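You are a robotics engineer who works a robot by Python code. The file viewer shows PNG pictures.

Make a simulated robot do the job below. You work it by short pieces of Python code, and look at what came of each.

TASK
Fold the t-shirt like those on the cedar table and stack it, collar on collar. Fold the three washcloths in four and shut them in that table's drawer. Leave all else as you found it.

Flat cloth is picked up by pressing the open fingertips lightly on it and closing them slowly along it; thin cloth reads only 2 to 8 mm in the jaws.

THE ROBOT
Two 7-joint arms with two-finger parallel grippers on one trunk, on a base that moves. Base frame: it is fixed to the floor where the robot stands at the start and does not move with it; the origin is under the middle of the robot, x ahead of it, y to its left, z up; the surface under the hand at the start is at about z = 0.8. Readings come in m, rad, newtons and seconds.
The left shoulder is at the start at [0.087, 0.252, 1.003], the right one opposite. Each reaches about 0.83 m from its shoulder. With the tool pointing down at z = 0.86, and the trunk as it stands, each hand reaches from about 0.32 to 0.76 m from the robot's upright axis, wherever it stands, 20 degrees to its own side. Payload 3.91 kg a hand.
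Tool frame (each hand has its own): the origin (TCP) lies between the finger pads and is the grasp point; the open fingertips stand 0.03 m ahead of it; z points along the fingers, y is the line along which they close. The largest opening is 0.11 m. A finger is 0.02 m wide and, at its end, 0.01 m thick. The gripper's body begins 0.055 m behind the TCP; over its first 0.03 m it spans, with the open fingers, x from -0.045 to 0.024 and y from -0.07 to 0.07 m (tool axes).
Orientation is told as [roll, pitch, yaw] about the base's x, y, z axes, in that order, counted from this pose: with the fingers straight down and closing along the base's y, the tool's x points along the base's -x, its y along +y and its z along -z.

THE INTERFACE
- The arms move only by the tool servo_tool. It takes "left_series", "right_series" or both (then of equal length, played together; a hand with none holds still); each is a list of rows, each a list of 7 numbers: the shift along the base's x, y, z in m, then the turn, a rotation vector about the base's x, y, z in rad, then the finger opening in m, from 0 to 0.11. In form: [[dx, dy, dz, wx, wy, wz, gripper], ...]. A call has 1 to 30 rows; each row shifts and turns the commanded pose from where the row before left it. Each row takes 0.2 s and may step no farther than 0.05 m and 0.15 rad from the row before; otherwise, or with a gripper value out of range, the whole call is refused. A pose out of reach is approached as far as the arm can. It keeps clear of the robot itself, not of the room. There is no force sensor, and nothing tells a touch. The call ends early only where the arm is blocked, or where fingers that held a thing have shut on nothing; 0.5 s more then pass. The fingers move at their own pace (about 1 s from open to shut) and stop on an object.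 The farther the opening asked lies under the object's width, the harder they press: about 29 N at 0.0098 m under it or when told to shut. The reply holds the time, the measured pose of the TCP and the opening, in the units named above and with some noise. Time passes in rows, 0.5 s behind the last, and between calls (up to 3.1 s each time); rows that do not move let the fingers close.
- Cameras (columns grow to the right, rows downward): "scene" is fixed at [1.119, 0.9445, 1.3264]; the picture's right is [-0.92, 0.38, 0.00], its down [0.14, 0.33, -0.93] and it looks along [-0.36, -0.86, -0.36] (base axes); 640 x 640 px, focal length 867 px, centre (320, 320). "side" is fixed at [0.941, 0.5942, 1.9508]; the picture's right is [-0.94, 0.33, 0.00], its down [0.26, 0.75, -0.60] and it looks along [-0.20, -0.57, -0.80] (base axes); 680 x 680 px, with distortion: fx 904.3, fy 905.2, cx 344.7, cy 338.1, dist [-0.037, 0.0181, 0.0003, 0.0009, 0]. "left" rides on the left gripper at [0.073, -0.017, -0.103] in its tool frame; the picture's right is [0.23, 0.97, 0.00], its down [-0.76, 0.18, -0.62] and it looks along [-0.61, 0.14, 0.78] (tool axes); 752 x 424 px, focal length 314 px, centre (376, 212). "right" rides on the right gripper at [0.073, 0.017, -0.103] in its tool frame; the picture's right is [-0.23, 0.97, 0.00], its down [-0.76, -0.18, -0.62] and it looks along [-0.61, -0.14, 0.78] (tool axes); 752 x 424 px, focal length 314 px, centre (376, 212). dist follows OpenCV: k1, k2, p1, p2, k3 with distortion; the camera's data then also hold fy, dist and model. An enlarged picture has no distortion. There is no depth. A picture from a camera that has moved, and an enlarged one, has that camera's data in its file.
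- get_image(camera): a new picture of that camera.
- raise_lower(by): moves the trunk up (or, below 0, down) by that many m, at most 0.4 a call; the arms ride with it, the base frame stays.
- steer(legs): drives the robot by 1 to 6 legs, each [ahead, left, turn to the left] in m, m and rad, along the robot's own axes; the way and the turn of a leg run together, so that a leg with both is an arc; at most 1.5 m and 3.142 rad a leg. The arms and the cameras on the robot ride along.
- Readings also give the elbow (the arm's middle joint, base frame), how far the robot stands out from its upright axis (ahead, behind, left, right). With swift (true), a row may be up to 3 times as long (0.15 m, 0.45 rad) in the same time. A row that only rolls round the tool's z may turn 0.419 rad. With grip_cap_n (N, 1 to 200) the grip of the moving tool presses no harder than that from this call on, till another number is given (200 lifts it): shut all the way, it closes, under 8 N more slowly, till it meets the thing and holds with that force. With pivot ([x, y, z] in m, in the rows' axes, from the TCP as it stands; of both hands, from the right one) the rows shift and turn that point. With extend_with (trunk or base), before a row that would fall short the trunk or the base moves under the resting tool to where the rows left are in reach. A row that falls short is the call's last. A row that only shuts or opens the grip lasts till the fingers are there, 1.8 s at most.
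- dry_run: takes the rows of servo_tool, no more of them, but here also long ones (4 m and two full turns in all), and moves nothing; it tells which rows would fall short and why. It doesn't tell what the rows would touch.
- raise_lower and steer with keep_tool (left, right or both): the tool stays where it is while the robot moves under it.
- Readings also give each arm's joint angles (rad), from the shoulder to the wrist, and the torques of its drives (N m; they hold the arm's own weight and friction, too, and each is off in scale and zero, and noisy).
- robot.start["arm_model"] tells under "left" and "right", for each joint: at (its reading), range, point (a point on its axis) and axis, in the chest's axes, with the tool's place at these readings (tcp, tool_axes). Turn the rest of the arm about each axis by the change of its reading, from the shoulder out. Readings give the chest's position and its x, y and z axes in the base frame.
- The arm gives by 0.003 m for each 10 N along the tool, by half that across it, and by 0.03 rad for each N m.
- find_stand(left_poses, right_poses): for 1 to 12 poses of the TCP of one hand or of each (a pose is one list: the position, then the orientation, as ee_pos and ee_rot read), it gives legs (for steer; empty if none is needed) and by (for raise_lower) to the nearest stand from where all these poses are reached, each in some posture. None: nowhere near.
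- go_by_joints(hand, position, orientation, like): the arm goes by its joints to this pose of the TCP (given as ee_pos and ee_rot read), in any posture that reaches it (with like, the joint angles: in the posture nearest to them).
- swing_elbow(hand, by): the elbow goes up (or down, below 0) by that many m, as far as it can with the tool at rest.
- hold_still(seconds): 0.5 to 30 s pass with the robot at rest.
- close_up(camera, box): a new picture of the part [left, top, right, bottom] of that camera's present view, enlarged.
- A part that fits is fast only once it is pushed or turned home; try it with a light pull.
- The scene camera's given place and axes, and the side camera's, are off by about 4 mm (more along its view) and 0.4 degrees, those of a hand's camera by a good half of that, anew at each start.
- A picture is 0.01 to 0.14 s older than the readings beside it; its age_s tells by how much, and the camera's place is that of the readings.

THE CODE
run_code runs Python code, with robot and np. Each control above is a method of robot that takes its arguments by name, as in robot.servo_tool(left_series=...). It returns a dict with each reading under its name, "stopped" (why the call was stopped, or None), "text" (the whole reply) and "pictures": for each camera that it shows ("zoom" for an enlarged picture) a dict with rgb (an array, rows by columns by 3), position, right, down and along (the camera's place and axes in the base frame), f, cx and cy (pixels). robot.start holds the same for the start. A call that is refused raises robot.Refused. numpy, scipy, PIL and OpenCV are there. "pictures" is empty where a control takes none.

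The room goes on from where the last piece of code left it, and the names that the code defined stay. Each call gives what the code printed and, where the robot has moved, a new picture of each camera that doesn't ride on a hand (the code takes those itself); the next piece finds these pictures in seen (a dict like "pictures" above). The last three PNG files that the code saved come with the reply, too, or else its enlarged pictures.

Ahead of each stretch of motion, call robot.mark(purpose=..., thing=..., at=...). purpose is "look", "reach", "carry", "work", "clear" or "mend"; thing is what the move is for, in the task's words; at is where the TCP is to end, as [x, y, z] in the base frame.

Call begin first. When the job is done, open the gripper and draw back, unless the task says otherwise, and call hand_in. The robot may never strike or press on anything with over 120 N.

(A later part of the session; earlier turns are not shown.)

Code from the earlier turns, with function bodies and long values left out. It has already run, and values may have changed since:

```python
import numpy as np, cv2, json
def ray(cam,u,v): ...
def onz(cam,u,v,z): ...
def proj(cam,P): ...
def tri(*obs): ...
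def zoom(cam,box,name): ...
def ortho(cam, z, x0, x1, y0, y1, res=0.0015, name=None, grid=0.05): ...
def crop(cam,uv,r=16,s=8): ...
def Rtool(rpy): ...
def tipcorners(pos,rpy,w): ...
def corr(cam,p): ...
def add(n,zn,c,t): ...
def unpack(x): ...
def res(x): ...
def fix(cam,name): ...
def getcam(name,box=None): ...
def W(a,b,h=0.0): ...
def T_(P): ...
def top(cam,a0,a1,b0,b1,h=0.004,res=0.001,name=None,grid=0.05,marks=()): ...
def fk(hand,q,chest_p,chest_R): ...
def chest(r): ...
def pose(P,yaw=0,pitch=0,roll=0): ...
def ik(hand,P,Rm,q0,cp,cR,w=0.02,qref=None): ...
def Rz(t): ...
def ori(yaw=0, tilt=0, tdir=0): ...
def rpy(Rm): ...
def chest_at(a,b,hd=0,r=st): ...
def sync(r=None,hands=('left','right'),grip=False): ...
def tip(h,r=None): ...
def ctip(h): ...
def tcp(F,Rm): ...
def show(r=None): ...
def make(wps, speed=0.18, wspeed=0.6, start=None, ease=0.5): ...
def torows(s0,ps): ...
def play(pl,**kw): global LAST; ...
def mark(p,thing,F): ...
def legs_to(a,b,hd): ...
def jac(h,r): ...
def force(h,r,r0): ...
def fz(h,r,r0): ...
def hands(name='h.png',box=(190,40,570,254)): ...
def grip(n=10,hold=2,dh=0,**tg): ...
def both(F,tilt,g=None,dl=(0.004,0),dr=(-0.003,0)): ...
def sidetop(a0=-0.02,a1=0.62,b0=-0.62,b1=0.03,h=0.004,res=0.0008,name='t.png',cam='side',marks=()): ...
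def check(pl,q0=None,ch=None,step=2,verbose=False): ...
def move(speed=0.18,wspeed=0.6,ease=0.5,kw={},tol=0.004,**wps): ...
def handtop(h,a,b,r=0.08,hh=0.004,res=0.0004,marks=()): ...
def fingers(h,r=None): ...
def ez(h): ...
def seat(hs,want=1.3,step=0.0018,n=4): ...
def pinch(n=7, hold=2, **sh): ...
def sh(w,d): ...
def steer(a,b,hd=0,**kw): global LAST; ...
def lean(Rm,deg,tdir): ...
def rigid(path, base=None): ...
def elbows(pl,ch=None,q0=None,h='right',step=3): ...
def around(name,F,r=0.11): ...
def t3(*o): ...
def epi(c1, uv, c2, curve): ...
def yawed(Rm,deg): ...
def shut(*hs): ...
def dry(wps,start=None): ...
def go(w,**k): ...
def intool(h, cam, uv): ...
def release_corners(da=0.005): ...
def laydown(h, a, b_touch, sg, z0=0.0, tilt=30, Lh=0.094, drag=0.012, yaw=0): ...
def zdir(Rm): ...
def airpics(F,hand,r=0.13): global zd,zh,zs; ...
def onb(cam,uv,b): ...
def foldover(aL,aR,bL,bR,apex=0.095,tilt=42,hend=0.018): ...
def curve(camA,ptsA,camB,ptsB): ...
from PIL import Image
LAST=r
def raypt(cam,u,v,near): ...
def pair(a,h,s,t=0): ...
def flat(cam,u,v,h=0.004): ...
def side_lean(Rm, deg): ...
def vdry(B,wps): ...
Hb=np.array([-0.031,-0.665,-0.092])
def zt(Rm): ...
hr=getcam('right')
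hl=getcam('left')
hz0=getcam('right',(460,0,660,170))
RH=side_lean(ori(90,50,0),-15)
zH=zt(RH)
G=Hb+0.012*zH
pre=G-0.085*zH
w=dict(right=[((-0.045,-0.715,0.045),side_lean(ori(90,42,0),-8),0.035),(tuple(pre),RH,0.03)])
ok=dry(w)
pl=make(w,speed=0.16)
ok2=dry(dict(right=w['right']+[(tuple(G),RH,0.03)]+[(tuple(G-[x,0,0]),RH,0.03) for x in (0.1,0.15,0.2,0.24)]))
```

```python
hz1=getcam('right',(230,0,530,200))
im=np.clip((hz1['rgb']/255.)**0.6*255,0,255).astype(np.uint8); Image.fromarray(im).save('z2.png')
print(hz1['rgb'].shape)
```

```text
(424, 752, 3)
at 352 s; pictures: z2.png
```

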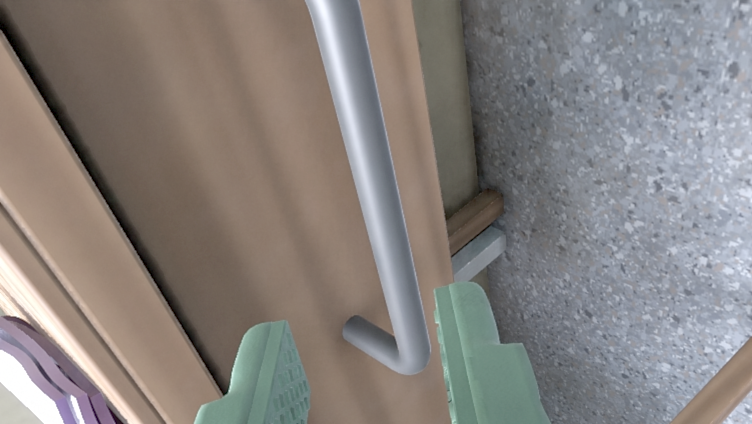

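```python
def plane(cam,p,q):
    o=np.array(cam['position']); 
    def d(u,v):
        r=ray(cam,u,v); return r[1] if isinstance(r,tuple) else r
    n=np.cross(d(*p),d(*q)); return o,n/np.linalg.norm(n)
def line2(c1,p1,q1,c2,p2,q2,bs=(-0.62,-0.665,-0.71)):
    o1,n1=plane(c1,p1,q1); o2,n2=plane(c2,p2,q2)
    eb=W(0,1,0)-W(0,0,0)
    for b in bs:
        P=np.linalg.solve(np.array([n1,n2,eb]),[n1@o1,n2@o2,eb@W(0,b,0)]); print(np.round(T_(P),4),end=' ')
    print(' angle',round(np.degrees(np.arccos(abs(n1@n2))),1))
print('bar'); line2(hz0,(420,70),(388,330),hz1,(333,0),(412,340))
print('foot'); t3((hz0,292,362),(hz1,352,328))
print('front top edge'); line2(hz0,(263,0),(259,420),hz1,(5,35),(222,395))
print('front bottom edge'); line2(hz0,(356,60),(329,420),hz1,(411,0),(454,280))
print('table edge'); line2(hz0,(225,0),(230,420),hz1,(0,262),(115,410))
# bar diameter
o=np.array(hz1['position']); print(np.linalg.norm(W(-0.031,-0.665,-0.092)-o), hz1['f'])
for u,v in [(proj(hz1,W(-0.031,-0.665,-0.092)))]: print(u,v)
```

```text
bar
[-0.0361 -0.62   -0.0955] [-0.036  -0.665  -0.0957] [-0.0358 -0.71   -0.0959]  angle 40.5
foot
[ 0.0032 -0.6003 -0.0955] [0.0005, 0.0005]
front top edge
[-0.0059 -0.62   -0.0312] [-0.0053 -0.665  -0.0316] [-0.0047 -0.71   -0.032 ]  angle 55.1
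front bottom edge
[ 0.0025 -0.62   -0.1551] [ 0.0028 -0.665  -0.1552] [ 0.0032 -0.71   -0.1553]  angle 31.6
table edge
[-0.0073 -0.62    0.0012] [-0.0065 -0.665  -0.0001] [-0.0056 -0.71   -0.0014]  angle 62.3
0.21850605834226255 665.0
Traceback (most recent call last):
  File "code135", line 19, in <module>
    for u,v in [(proj(hz1,W(-0.031,-0.665,-0.092)))]: print(u,v)
        ^^^
ValueError: not enough values to unpack (expected 2, got 1)
at 352 s; pictures: none, as the robot has not moved
```

```python
Hb=np.array([-0.036,-0.665,-0.0957]); G=Hb+0.017*zH
mark('reach','drawer handle',tuple(G))
move(right=[(tuple(G-0.04*zH),RH,0.03),(tuple(G),RH,0.03)],speed=0.09)
show()
shut('right'); show(); r0=LAST
mark('work','pull the drawer open',tuple(G-[0.21,0,0]))
move(right=[(tuple(G-[0.03,0,0]),RH,0.0)],speed=0.05,tol=0.03)
show(); print(force('right',LAST,r0))
hr1=getcam('right'); Image.fromarray(hr1['rgb']).save('h.png')
```

```text
t 353.5 stopped None base [-0.5195 -0.5476] -1.0 chest z 1.11
  left tip [-0.0029 -0.4891  0.1852] err [ 0.3  0.1 -0.4] w 0.0106 q [ 2.22  0.37 -1.43  1.59  1.7  -1.77  1.24]
  right tip [-0.0227 -0.6606 -0.107 ] err [ 0.7 -0.1 -0.8] w 0.0315 q [ 1.78  0.6  -2.15  2.02 -0.11 -1.08  0.5 ]
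t 354.3 stopped None base [-0.5194 -0.5476] -1.0 chest z 1.11
  left tip [-0.003  -0.489   0.1852] err [ 0.3  0.2 -0.4] w 0.0106 q [ 2.22  0.37 -1.43  1.59  1.7  -1.77  1.24]
  right tip [-0.0214 -0.6603 -0.1048] err [ 2.  -0.1  1.3] w 0.0118 q [ 1.78  0.6  -2.15  2.03 -0.11 -1.08  0.5 ]
t 356.0 stopped None base [-0.5195 -0.5476] -1.0 chest z 1.1105
  left tip [-0.0023 -0.4888  0.185 ] err [ 1.   0.2 -0.6] w 0.0106 q [ 2.21  0.37 -1.43  1.59  1.7  -1.77  1.24]
  right tip [-0.047  -0.6603 -0.1045] err [ 6.2 -1.   1.5] w 0.0118 q [ 1.75  0.61 -2.18  2.09 -0.16 -1.16  0.51]
[ 9.79   -1.3429 -0.5302]
at 356 s; pictures: scene, side, h.png
```

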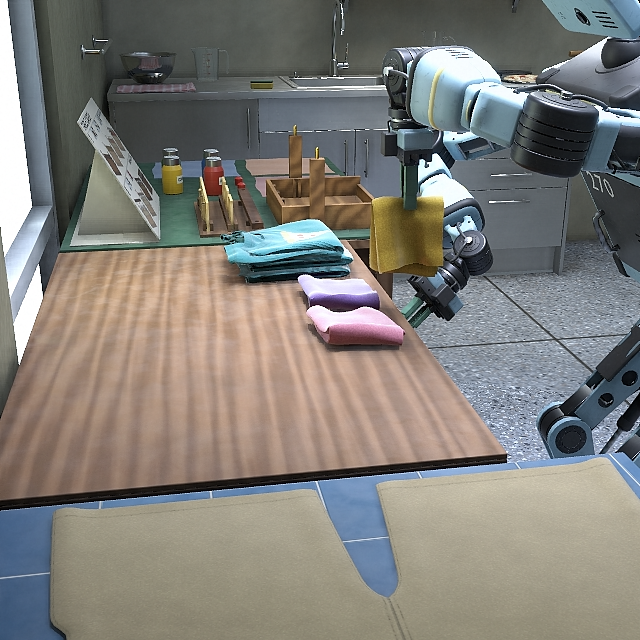

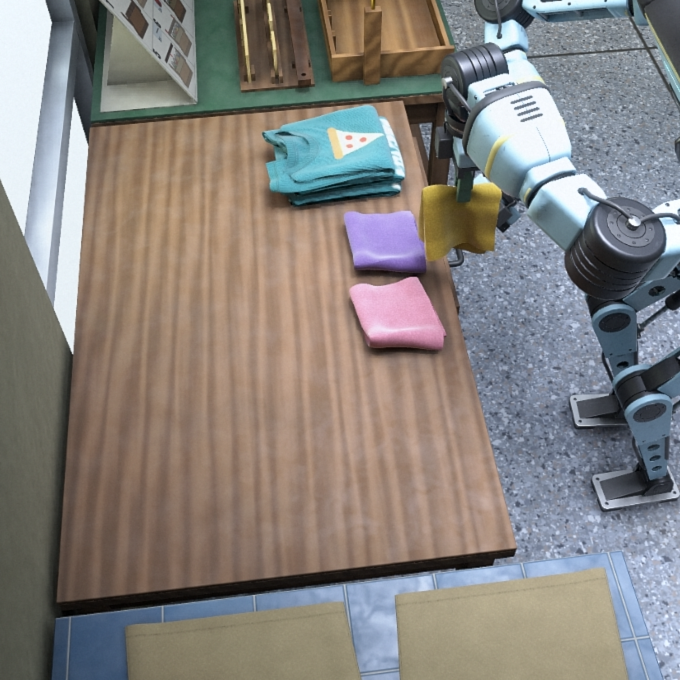

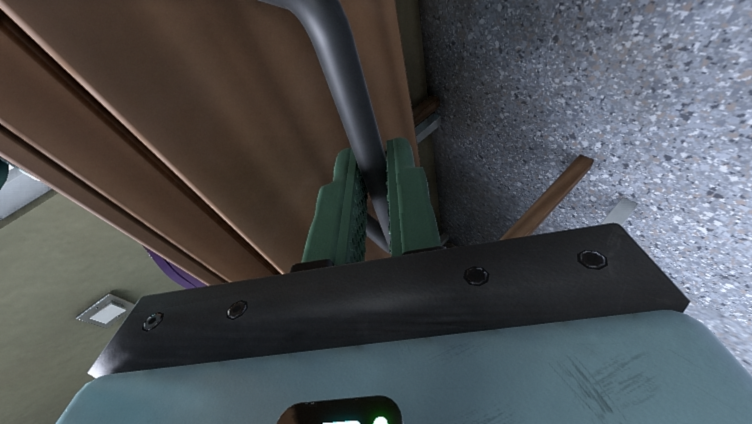

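```python
Gh=G+np.array([0,0,0.0015])
w=dict(right=[(tuple(Gh-[0.225,0,0]),RH,0.0)])
print(dry(w))
move(**w,speed=0.09,tol=0.03)
show(); print(force('right',LAST,r0),T_(LAST['right_elbow']))
hr1=getcam('right'); hl=getcam('left'); Image.fromarray(np.vstack([hr1['rgb'],hl['rgb']])).save('h.png')
zd=around('side',(-0.11,-0.665,-0.09),0.25); Image.fromarray(zd['rgb']).save('z2.png')
```

```text
every row is in reach
True
t 359.2 stopped None base [-0.5195 -0.5476] -1.0 chest z 1.1099
  left tip [-0.0024 -0.4889  0.1854] err [ 0.9  0.2 -0.2] w 0.0106 q [ 2.22  0.37 -1.43  1.59  1.7  -1.77  1.24]
  right tip [-0.2412 -0.6606 -0.1028] err [ 6.7 -1.3  1.5] w 0.0118 q [ 1.22  0.68 -2.15  2.4  -0.63 -1.61  0.31]
[28.0697  1.055  -3.8177] [-0.2912 -0.9974  0.0811]
at 360 s; pictures: scene, side, h.png, z2.png
```

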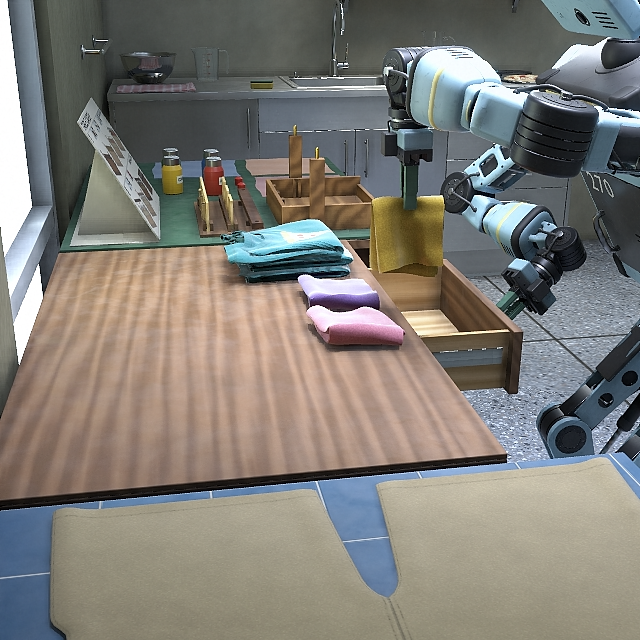

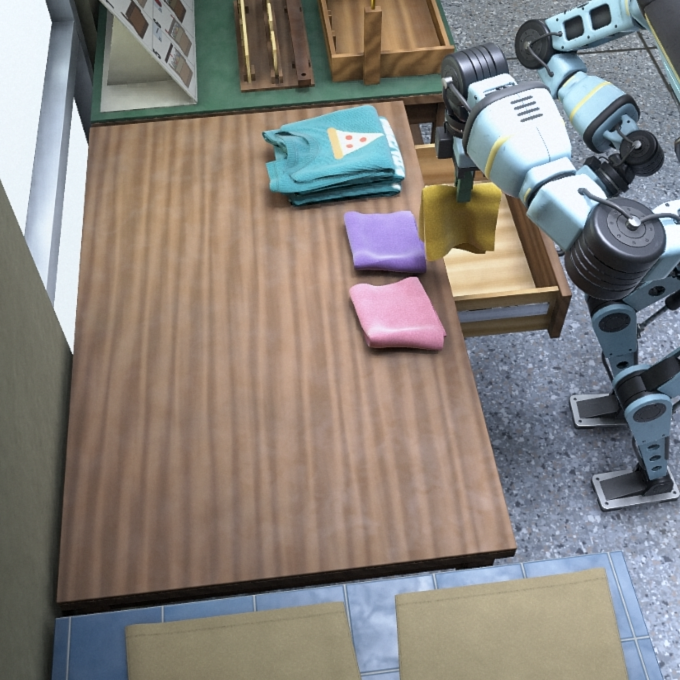

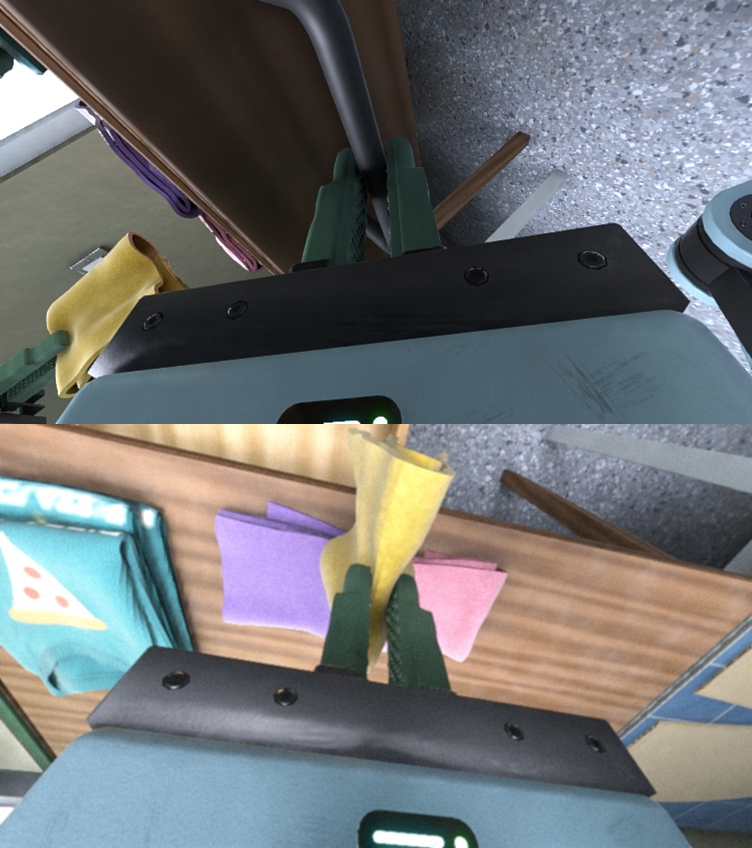

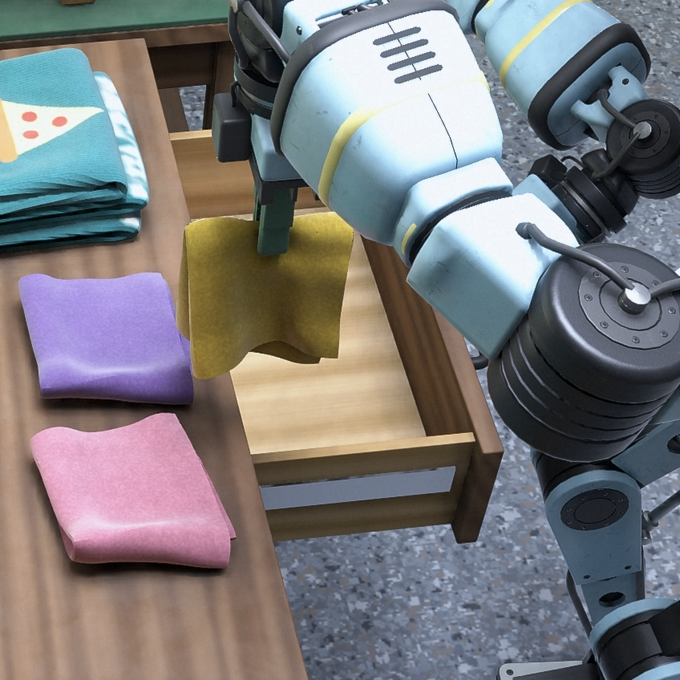

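```python
zs=around('scene',(-0.11,-0.62,-0.08),0.17); Image.fromarray(zs['rgb']).save('z1.png')
zd=around('side',(-0.12,-0.50,-0.08),0.14); Image.fromarray(zd['rgb']).save('z2.png')
zd2=around('side',(-0.05,-0.83,-0.08),0.12); Image.fromarray(zd2['rgb']).save('z3.png')
```

```text
at 360 s; pictures: z1.png, z2.png, z3.png
```

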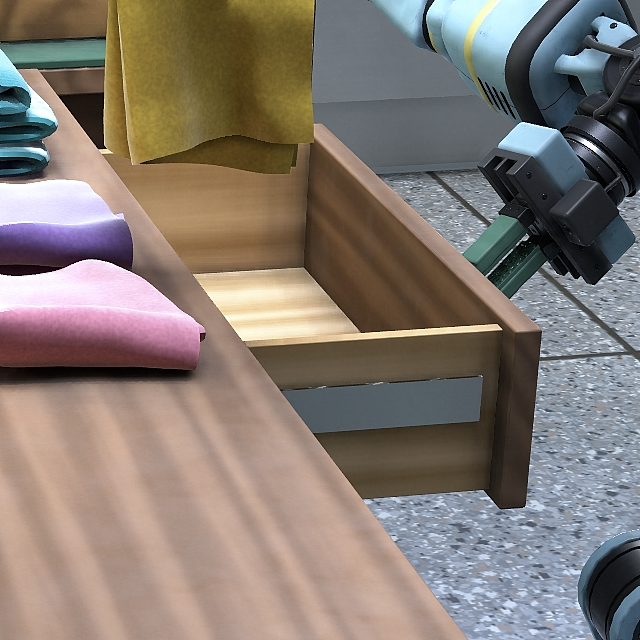

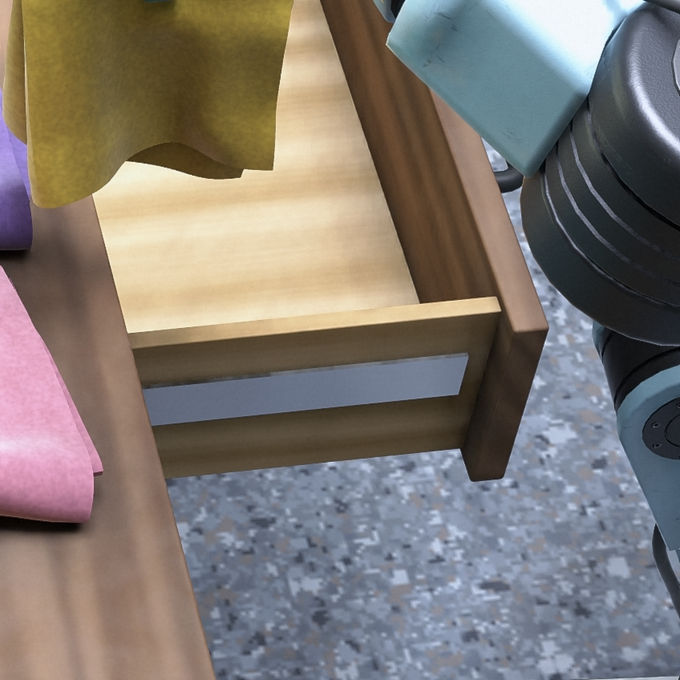

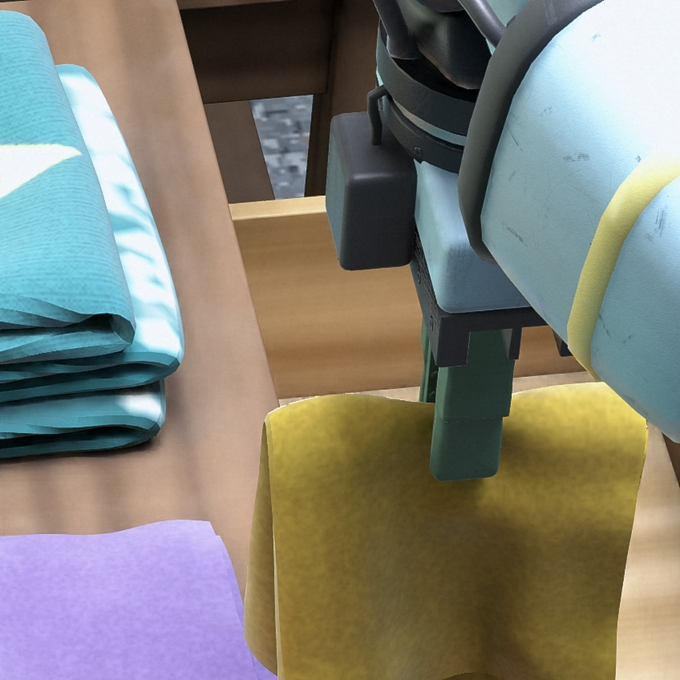

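```python
print('left wall top outer/front'); t3((zs,502,330),(zd,501,311))
print('left wall top inner/front'); t3((zs,497,324),(zd,496,297))
print('front top outer left'); t3((zs,541,332),(zd,549,329))
print('front bottom outer left'); t3((zs,525,506),(zd,504,479))
print('floor/front line'); line2(zs,(304,268),(360,331),zd,(322,8),(419,301),bs=(-0.5,-0.665,-0.83))
for h in (-0.135,-0.14,-0.145): print(h,flat(zs,304,268,h),flat(zs,195,273,h),flat(zd2,280,398,h),flat(zd2,420,387,h))
for h in (-0.04,-0.045): print(h,flat(zd2,232,220,h),flat(zd2,325,212,h),flat(zd2,230,204,h),flat(zs,322,124,h+0.008))
```

```text
left wall top outer/front
[-0.1931 -0.4679 -0.0396] [0.0005, 0.0005]
left wall top inner/front
[-0.1929 -0.4763 -0.0389] [0.0003, 0.0003]
front top outer left
[-0.2111 -0.4505 -0.0353] [0.0006, 0.0006]
front bottom outer left
[-0.2106 -0.4485 -0.1523] [0.0007, 0.0007]
floor/front line
[-0.1936 -0.5    -0.1405] [-0.194  -0.665  -0.1413] [-0.1944 -0.83   -0.1421]  angle 20.5
-0.135 [-0.1881 -0.839  -0.135 ] [-0.1024 -0.8425 -0.135 ] [-0.0366 -0.8501 -0.135 ] [-0.0967 -0.8491 -0.135 ]
-0.14 [-0.1925 -0.8519 -0.14  ] [-0.1061 -0.8554 -0.14  ] [-0.0379 -0.8553 -0.14  ] [-0.0982 -0.8543 -0.14  ]
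-0.145 [-0.1968 -0.8647 -0.145 ] [-0.1098 -0.8683 -0.145 ] [-0.0391 -0.8605 -0.145 ] [-0.0997 -0.8595 -0.145 ]
-0.04 [-0.0114 -0.8567 -0.04  ] [-0.0498 -0.8566 -0.04  ] [-0.0123 -0.8664 -0.04  ] [-0.2089 -0.8772 -0.032 ]
-0.045 [-0.0127 -0.8623 -0.045 ] [-0.0513 -0.8623 -0.045 ] [-0.0136 -0.8721 -0.045 ] [-0.2142 -0.8928 -0.037 ]
at 360 s; pictures: none, as the robot has not moved
```

```python
c=ctip('right'); print(c)
for t,sl in [(50,-15),(50,-28),(38,-15),(38,-25)]:
    Rm=side_lean(ori(90,t,0),sl); z=zt(Rm)
    bar=c-0.017*zH
    print(t,sl); dry(dict(right=[(tuple(bar+0.017*z-[x,0,0]),Rm,0.0) for x in (0.05,0.07,0.09)]))
print('front left'); dry(dict(left=[((-0.195,-0.51,0.02),ori(0),0.0),((-0.195,-0.56,-0.08),ori(0,8,90),0.0),((-0.195,-0.61,-0.118),ori(0,25,90),0.0)]))
print('back left'); dry(dict(left=[((-0.07,-0.51,0.02),ori(0),0.0),((-0.07,-0.56,-0.08),ori(0,8,90),0.0),((-0.07,-0.61,-0.118),ori(0,25,90),0.0)]))
print(T_(LAST['right_elbow']))
```

```text
[-0.2484 -0.6606 -0.1048]
50 -15
right hand would fall short: row 1, 2, 3 (row 1: the arm would meet the robot's body; short by 0.006 m and 0.0 rad; the last pose is in reach with the trunk moved by 0.15 m; with extend_with the robot looks for a place from which the rows are in reach)
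50 -28
every row is in reach
38 -15
right hand would fall short: row 2, 3 (row 2: the arm would meet the robot's body; short by 0.013 m and 0.0 rad; the last pose is in reach with the trunk moved by 0.15 m; with extend_with the robot looks for a place from which the rows are in reach)
38 -25
right hand would fall short: row 3 (row 3: the arm would meet the robot's body; short by 0.004 m and 0.0 rad; the last pose is in reach with the trunk moved by 0.05 m; with extend_with the robot looks for a place from which the rows are in reach)
front left
every row is in reach
back left
every row is in reach
[-0.2912 -0.9974  0.0811]
at 360 s; pictures: scene, side
```

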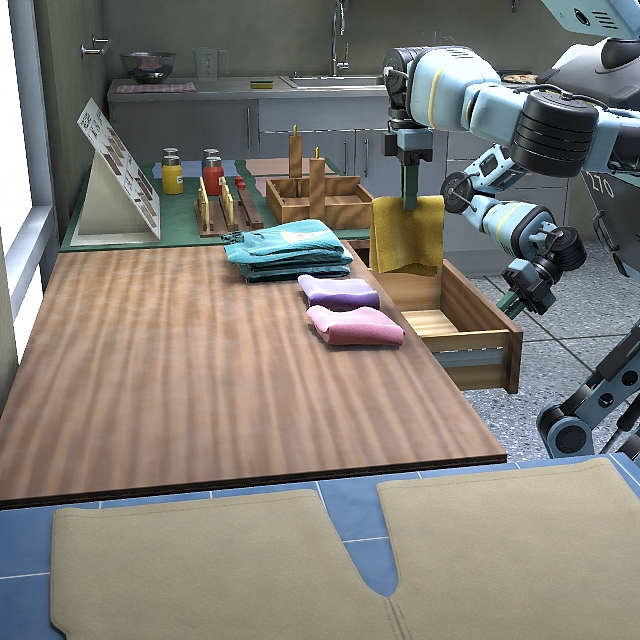

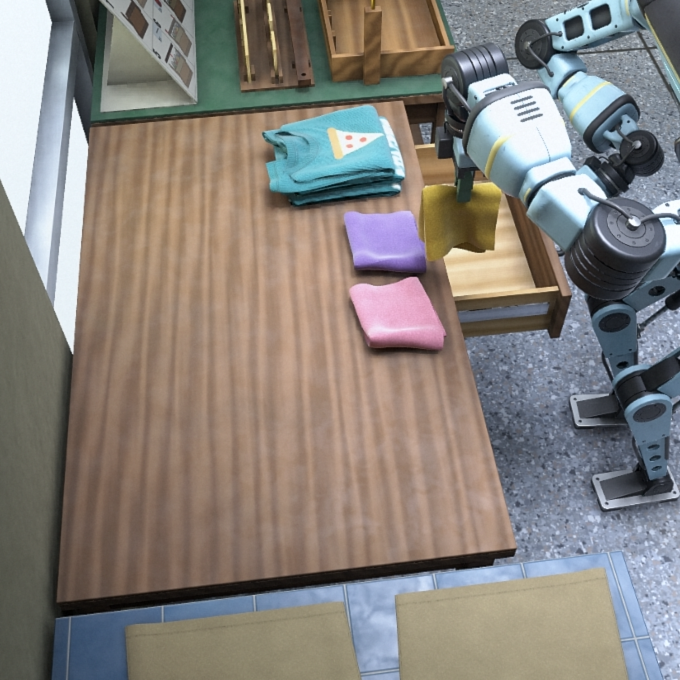

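```python
bar=ctip('right')-0.017*zH
RH2=side_lean(ori(90,50,0),-28); zH2=zt(RH2)
w=dict(right=[(tuple(bar+0.017*zH2-[0.04,0,0]),RH2,0.0)])
print(dry(w), elbows(make(w,speed=0.05)))
mark('work','pull the drawer open',tuple(bar+0.017*zH2-[0.075,0,0]))
move(**w,speed=0.05,tol=0.03); show()
lag=(tip('right')-ctip('right'))[0]
if lag<0.011:
    move(right=[(tuple(bar+0.017*zH2-[0.077,0,0]),RH2,0.0)],speed=0.04,tol=0.03); show()
print(T_(LAST['right_elbow']))
hr1=getcam('right'); Image.fromarray(hr1['rgb']).save('h.png')
```

```text
every row is in reach
True [[-0.2856 -0.996   0.0833]
 [-0.288  -1.0101  0.0947]
 [-0.2884 -1.0176  0.1022]
 [-0.2841 -1.0149  0.1028]]
t 361.5 stopped None base [-0.5195 -0.5476] -1.0 chest z 1.1098
  left tip [-0.0023 -0.4887  0.185 ] err [ 1.   0.3 -0.6] w 0.0106 q [ 2.22  0.37 -1.43  1.59  1.7  -1.77  1.24]
  right tip [-0.2819 -0.6572 -0.1011] err [ 7.  -1.4  2.5] w 0.012 q [ 1.13  0.85 -2.17  2.42 -0.87 -1.29  0.35]
t 363.6 stopped None base [-0.5195 -0.5476] -1.0 chest z 1.1107
  left tip [-0.0023 -0.4889  0.1851] err [ 1.   0.1 -0.5] w 0.0106 q [ 2.21  0.37 -1.43  1.59  1.7  -1.77  1.24]
  right tip [-0.3192 -0.6572 -0.101 ] err [ 6.8 -1.4  2.5] w 0.0118 q [ 0.97  0.86 -2.15  2.42 -1.   -1.31  0.31]
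[-0.3692 -1.0432  0.0831]
at 364 s; pictures: scene, side, h.png
```

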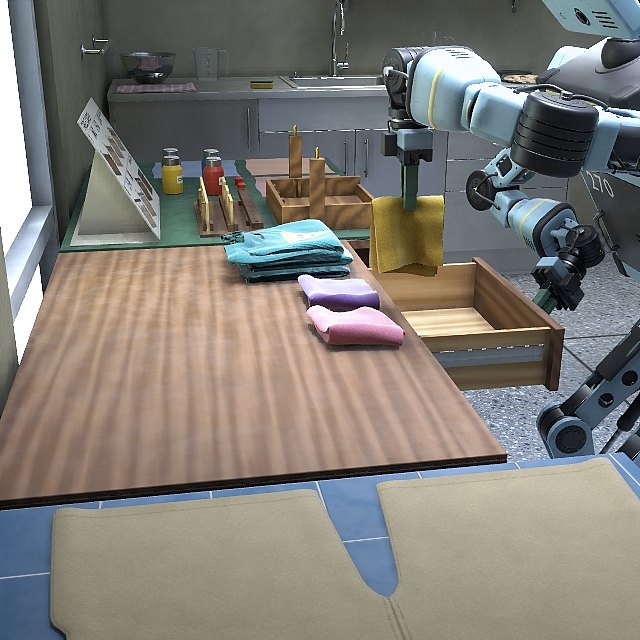

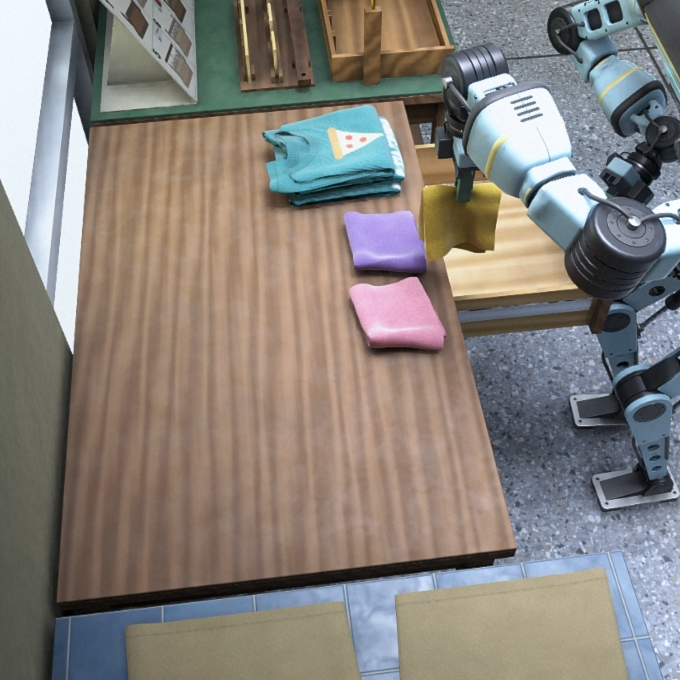

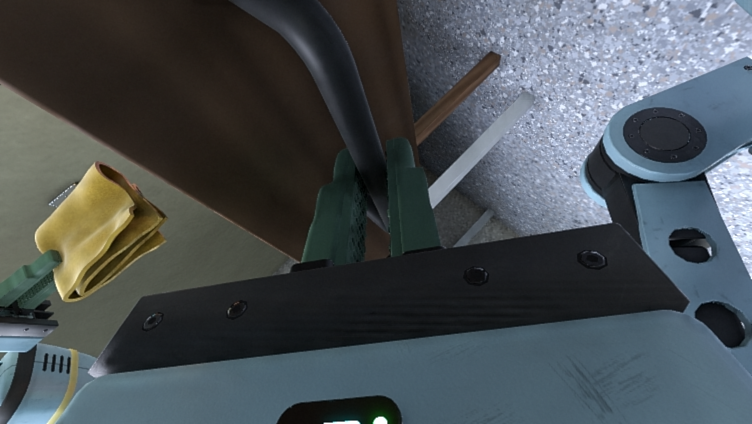

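```python
zh=getcam('right',(0,140,240,320))
zs=around('scene',(-0.005,-0.48,0.13),0.10); zd=around('side',(-0.005,-0.48,0.13),0.10)
Image.fromarray(np.hstack([zs['rgb'],zd['rgb'][:640]])).save('z1.png'); Image.fromarray(zh['rgb']).save('h.png')
for tl in (20,30,40):
  for bb in (-0.72,-0.75,-0.78):
    print(tl,bb,end=' '); dry(dict(left=[((-0.078,bb,0.03),ori(0,tl,-90),0.0),((-0.075,bb,-0.04),ori(0,tl,-90),0.0),((-0.07,bb+0.07,-0.118),ori(0,35,-90),0.0)]))
```

```text
20 -0.72 every row is in reach
20 -0.75 every row is in reach
20 -0.78 every row is in reach
30 -0.72 every row is in reach
30 -0.75 every row is in reach
30 -0.78 every row is in reach
40 -0.72 every row is in reach
40 -0.75 every row is in reach
40 -0.78 every row is in reach
at 364 s; pictures: scene, side, z1.png, h.png
```

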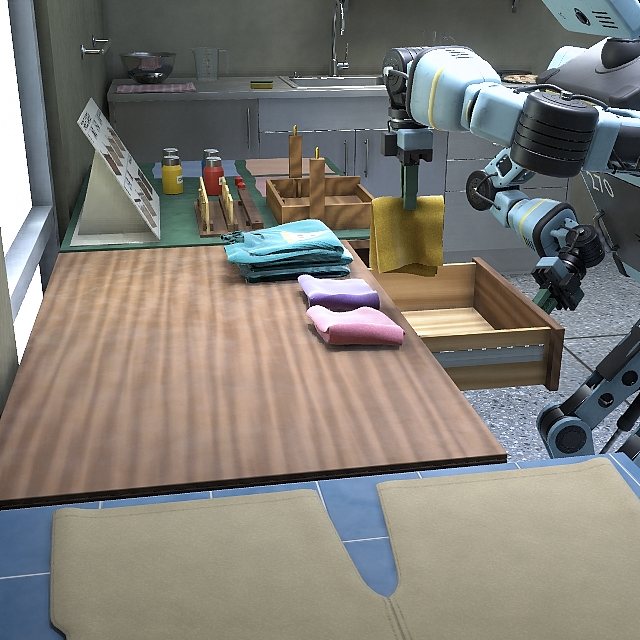

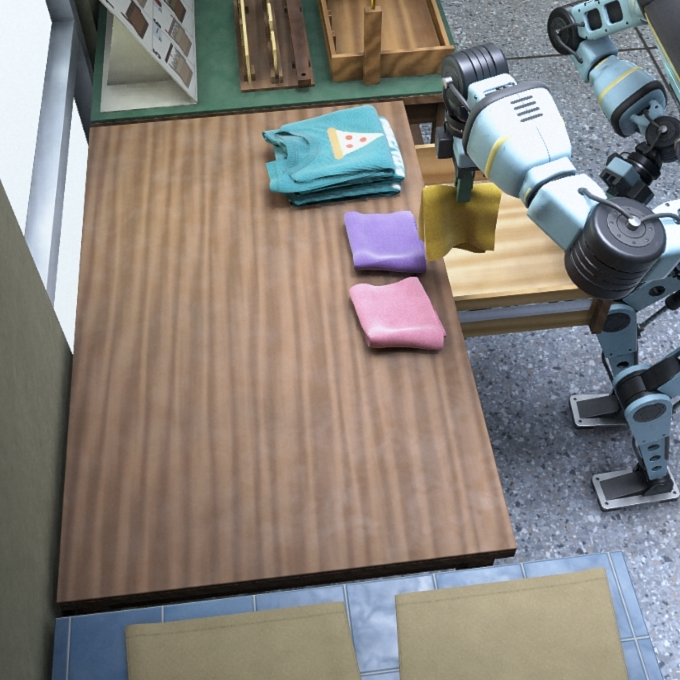

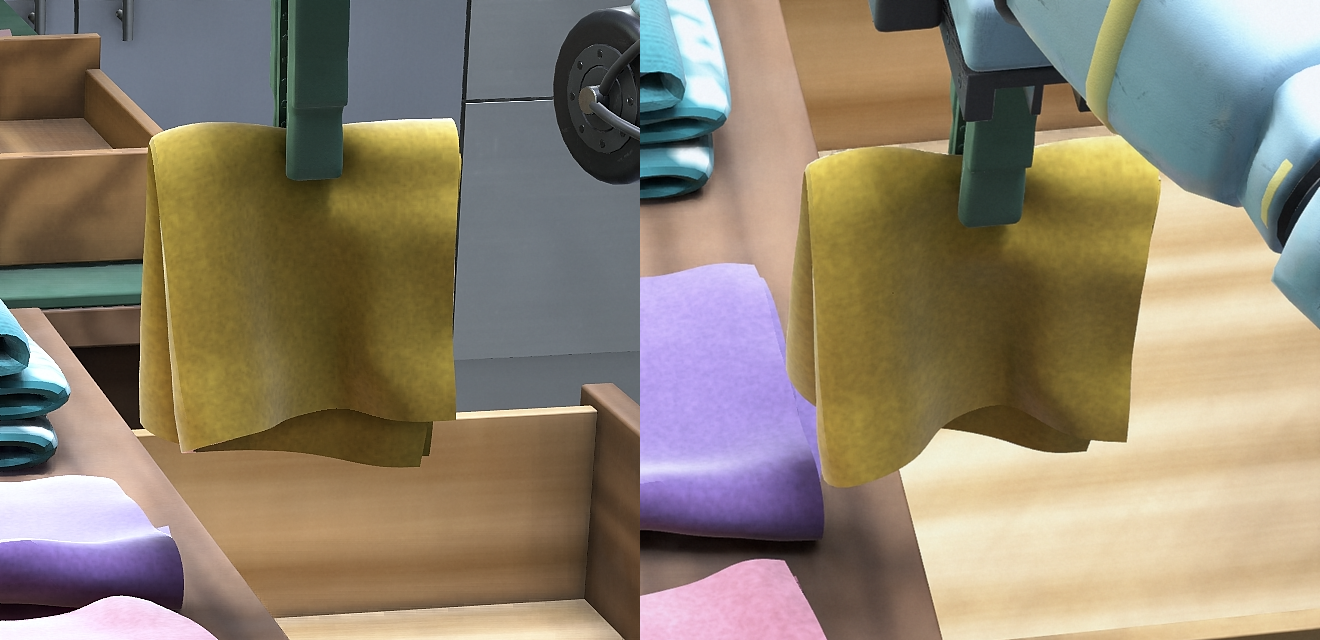

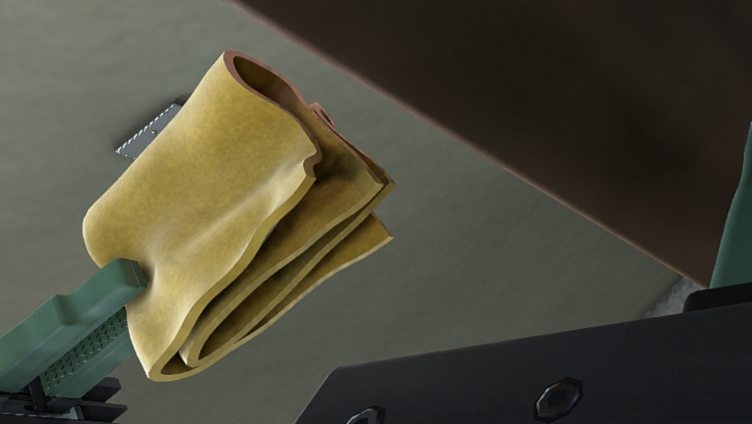

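```python
t3((zs,456,420),(zd,487,441),(zh,392,238))
t3((zs,420,466),(zd,447,451),(zh,395,183))
t3((zs,141,425),(zd,150,372),(zh,228,52))
hl=getcam('left',(290,0,510,150)); Image.fromarray(hl['rgb']).save('h.png')
import io,contextlib
_mv=move
def laypath(*a,**k):
    global move
    got={}
    def fake(**kw): got.update(kw)
    move=fake
    try: laydown(*a,**k)
    finally: move=_mv
    return got
g=laypath('left',0.0,0.0,1)
for x in g['left']: print(np.round(x[0],4),np.round(zt(x[1]),2),x[2])
```

```text
[-0.06   -0.4559  0.0918] [0.0003, 0.0003, 0.0003]
[-0.0531 -0.4761  0.066 ] [0.0011, 0.0006, 0.0008]
[ 0.0491 -0.5216  0.0755] [0.0004, 0.002, 0.002]
[0.    0.    0.101] [ 0.   -0.1  -0.99] None
[0.    0.038 0.085] [ 0.   -0.23 -0.97] None
[0.    0.075 0.056] [ 0.   -0.38 -0.92] None
[0.    0.106 0.024] [ 0.   -0.5  -0.87] None
at 364 s; pictures: h.png
```

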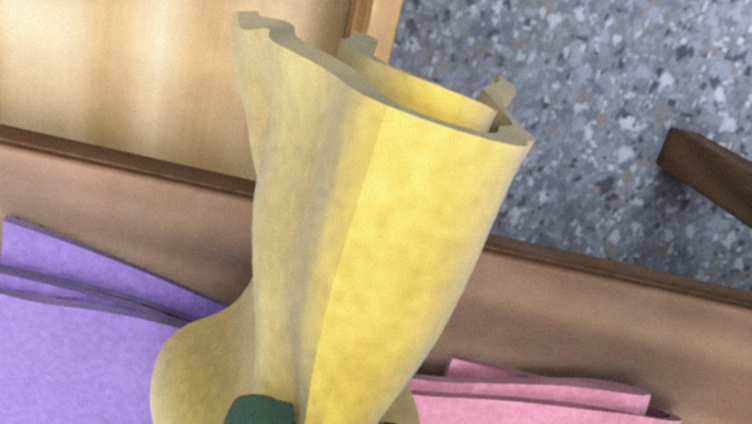

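```python
FL=-0.140
def drawerpath(a0,a1,b0,sg,tilt=30,t0=0,Ls=0.119):
    td=-90*sg
    return [((a0,b0,FL+Ls+0.012),ori(0,t0,td),None),
            ((a0,b0+sg*0.012,FL+Ls-0.010),ori(0,max(t0,5),td),None),
            ((a0+(a1-a0)*0.3,b0+sg*0.042,FL+0.086),ori(0,max(t0,13),td),None),
            ((a0+(a1-a0)*0.7,b0+sg*0.078,FL+0.056),ori(0,max(t0,22),td),None),
            ((a1,b0+sg*0.108,FL+0.024),ori(0,tilt,td),None)]
p=drawerpath(-0.078,-0.069,-0.530,-1)
w=dict(left=[((-0.066,-0.522,0.13),ori(0),None)]+p)
ok=dry(w); print(elbows(make(w,speed=0.12),h='left'))
if ok:
    mark('carry','yellow washcloth into the drawer',p[-1][0])
    move(**w,speed=0.11)
    show(); print(T_(LAST['left_elbow']))
    airpics((-0.07,-0.6,-0.11),'left',0.13)
```

```text
left hand would fall short: row 6 (row 6: the arm would meet the robot's body; short by 0.03 m and 0.087 rad; no clear posture reaches the last pose from here; it does with the base 0.0 m ahead and -0.1 to the left; it does with the tool turned by [-0.262, 0.052, 0.0] rad about the base axes; with extend_with the robot looks for a place from which the rows are in reach)
[[-0.1219 -0.2128  0.3478]
 [-0.1192 -0.2169  0.3347]
 [-0.117  -0.2192  0.3075]
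 [-0.1175 -0.2231  0.2707]
 [-0.1117 -0.2901  0.2462]
 [-0.1361 -0.4088  0.2185]
 [-0.1876 -0.4575  0.1507]
 [-0.188  -0.4575  0.1501]]
at 364 s; pictures: scene, side
```

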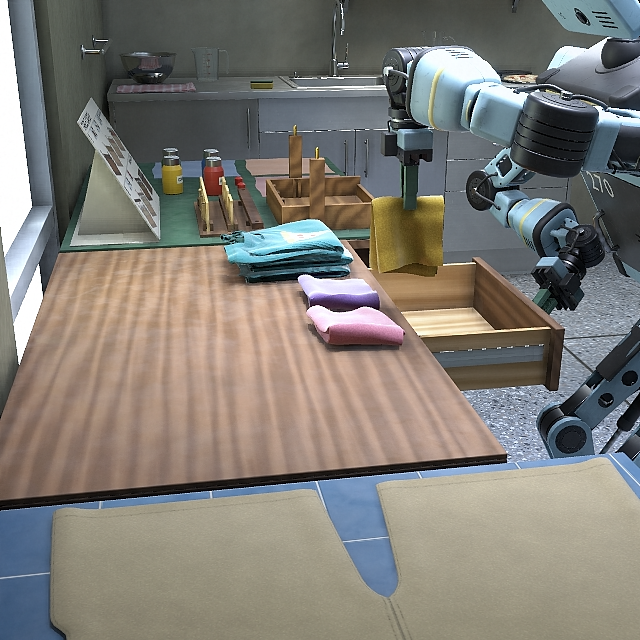

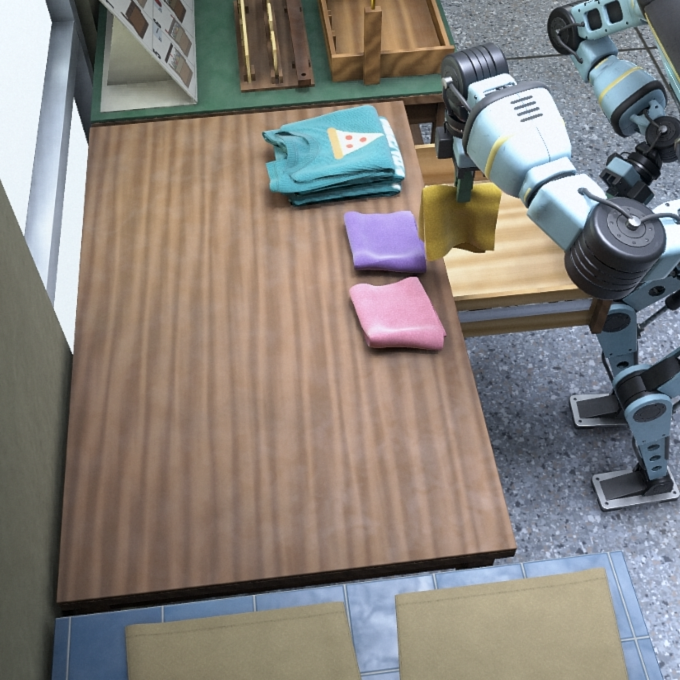

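```python
for b0,tl in [(-0.526,22),(-0.526,18),(-0.526,14)]:
    p=drawerpath(-0.078,-0.069,b0,-1,tilt=tl)
    p[3]=(p[3][0],ori(0,tl*0.75,90),None); p[2]=(p[2][0],ori(0,tl*0.45,90),None)
    e=np.array(p[-1][0]); zz=zt(p[-1][1])
    rel=[(tuple(e+[0,0,0.006]),None,0.03),(tuple(e+[0,0,0.006]-0.045*zz),None,0.03)]
    print(b0,tl); dry(dict(left=[((-0.066,-0.522,0.13),ori(0),None)]+p+rel))
```

```text
-0.526 22
left hand would fall short: row 8 (row 8: the arm would meet the robot's body; short by 0.034 m and 0.0 rad; no clear posture reaches the last pose from here; it does with the base 0.1 m ahead and 0.0 to the left; it does with the tool turned by [-0.262, 0.052, 0.0] rad about the base axes; with extend_with the robot looks for a place from which the rows are in reach)
-0.526 18
every row is in reach
-0.526 14
every row is in reach
at 364 s; pictures: scene, side
```

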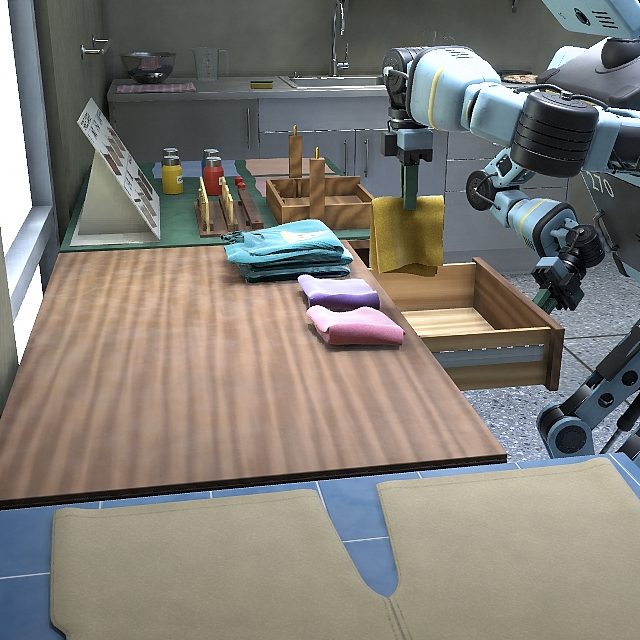

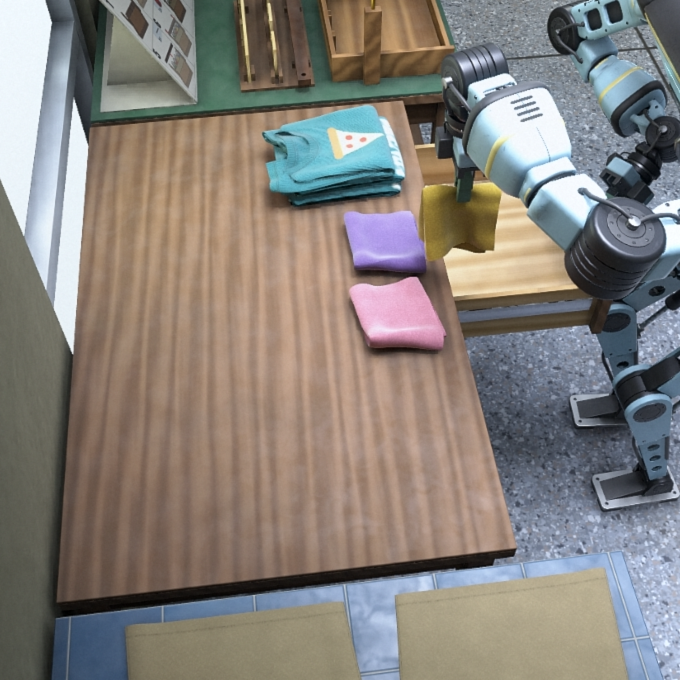

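```python
tl=17
p=drawerpath(-0.078,-0.069,-0.526,-1,tilt=tl)
p[3]=(p[3][0],ori(0,tl*0.75,90),None); p[2]=(p[2][0],ori(0,tl*0.45,90),None)
w=dict(left=[((-0.066,-0.519,0.13),ori(0),None)]+p)
mark('carry','yellow washcloth into the drawer',p[-1][0])
move(**w,speed=0.11)
show(); print(T_(LAST['left_elbow']))
airpics((-0.07,-0.6,-0.11),'left',0.13)
hl=getcam('left'); Image.fromarray(hl['rgb']).save('h.png')
```

```text
t 367.8 stopped None base [-0.5194 -0.5476] -1.0 chest z 1.1098
  left tip [-0.068  -0.6342 -0.116 ] err [ 1.  -0.4  0. ] w 0.0106 q [ 1.75 -0.25 -1.82  1.05  1.3  -1.57  1.4 ]
  right tip [-0.32   -0.6572 -0.1009] err [ 6.  -1.2  2.7] w 0.0118 q [ 0.97  0.87 -2.15  2.42 -1.   -1.31  0.3 ]
[-0.1482 -0.416   0.1901]
at 368 s; pictures: scene, side, z1.png, h.png
```

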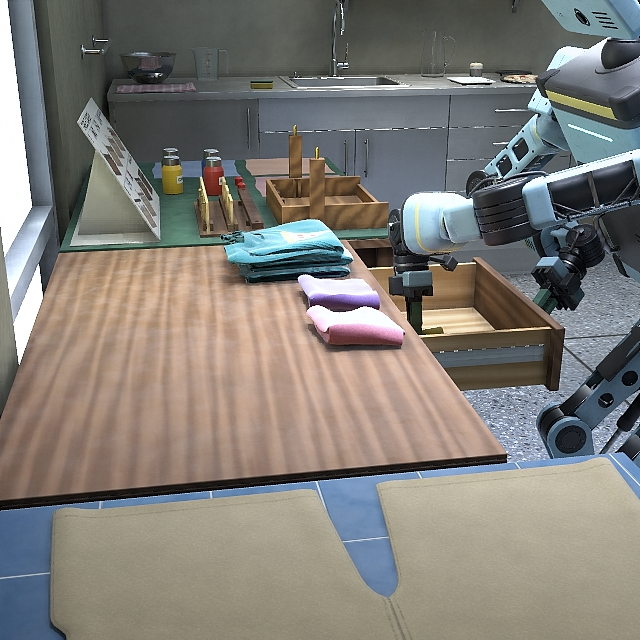

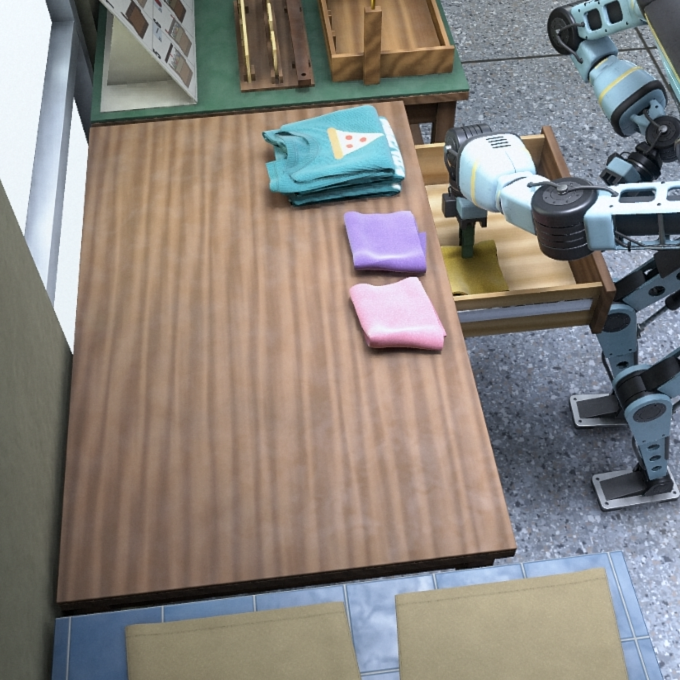

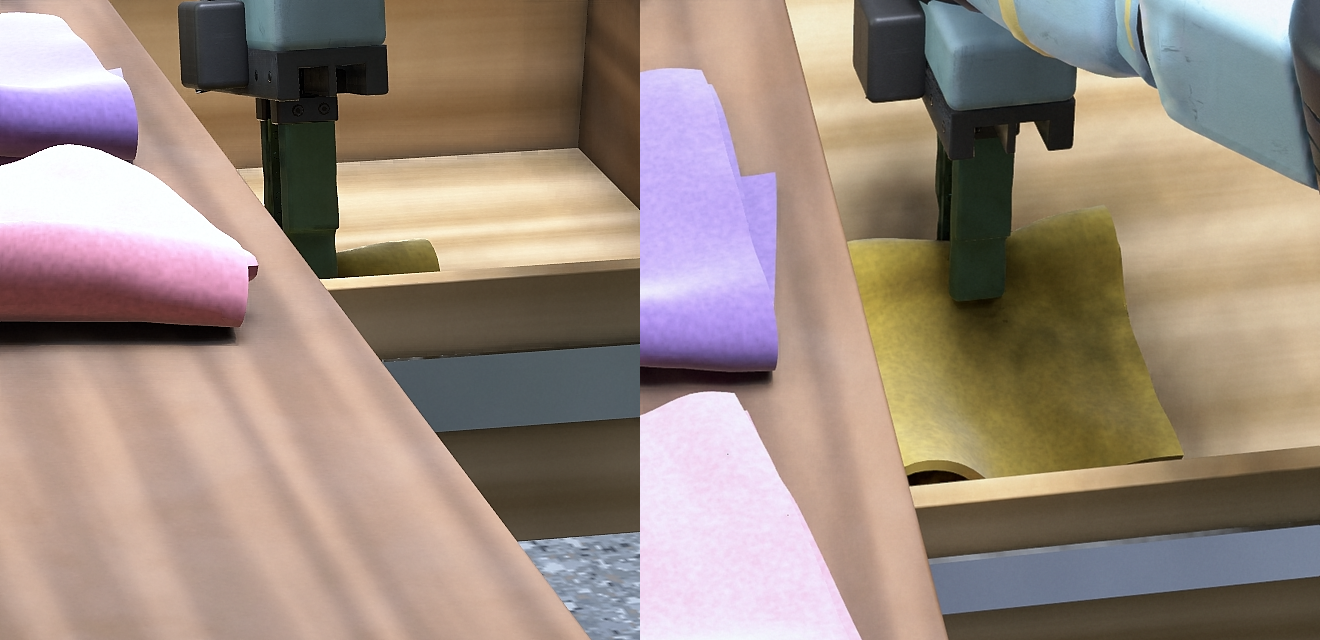

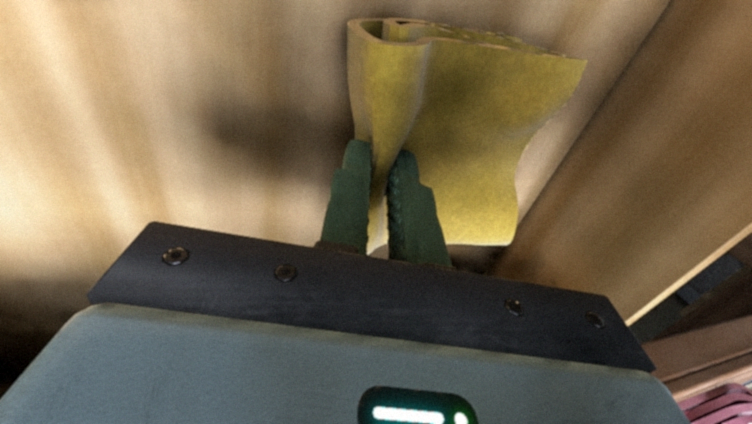

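```python
z=getcam('left',(335,0,605,110)); im=np.clip((z['rgb']/255.)**0.7*255,0,255).astype(np.uint8); Image.fromarray(im).save('h.png')
zs=around('scene',(0.095,-0.50,0.02),0.10); zd=around('side',(0.095,-0.50,0.02),0.17)
Image.fromarray(np.hstack([zs['rgb'],zd['rgb'][20:660]])).save('z1.png')
sidetop(-0.02,0.22,-0.68,-0.30,h=0.02,res=0.0005)
```

```text
at 368 s; pictures: h.png, z1.png, t.png
```

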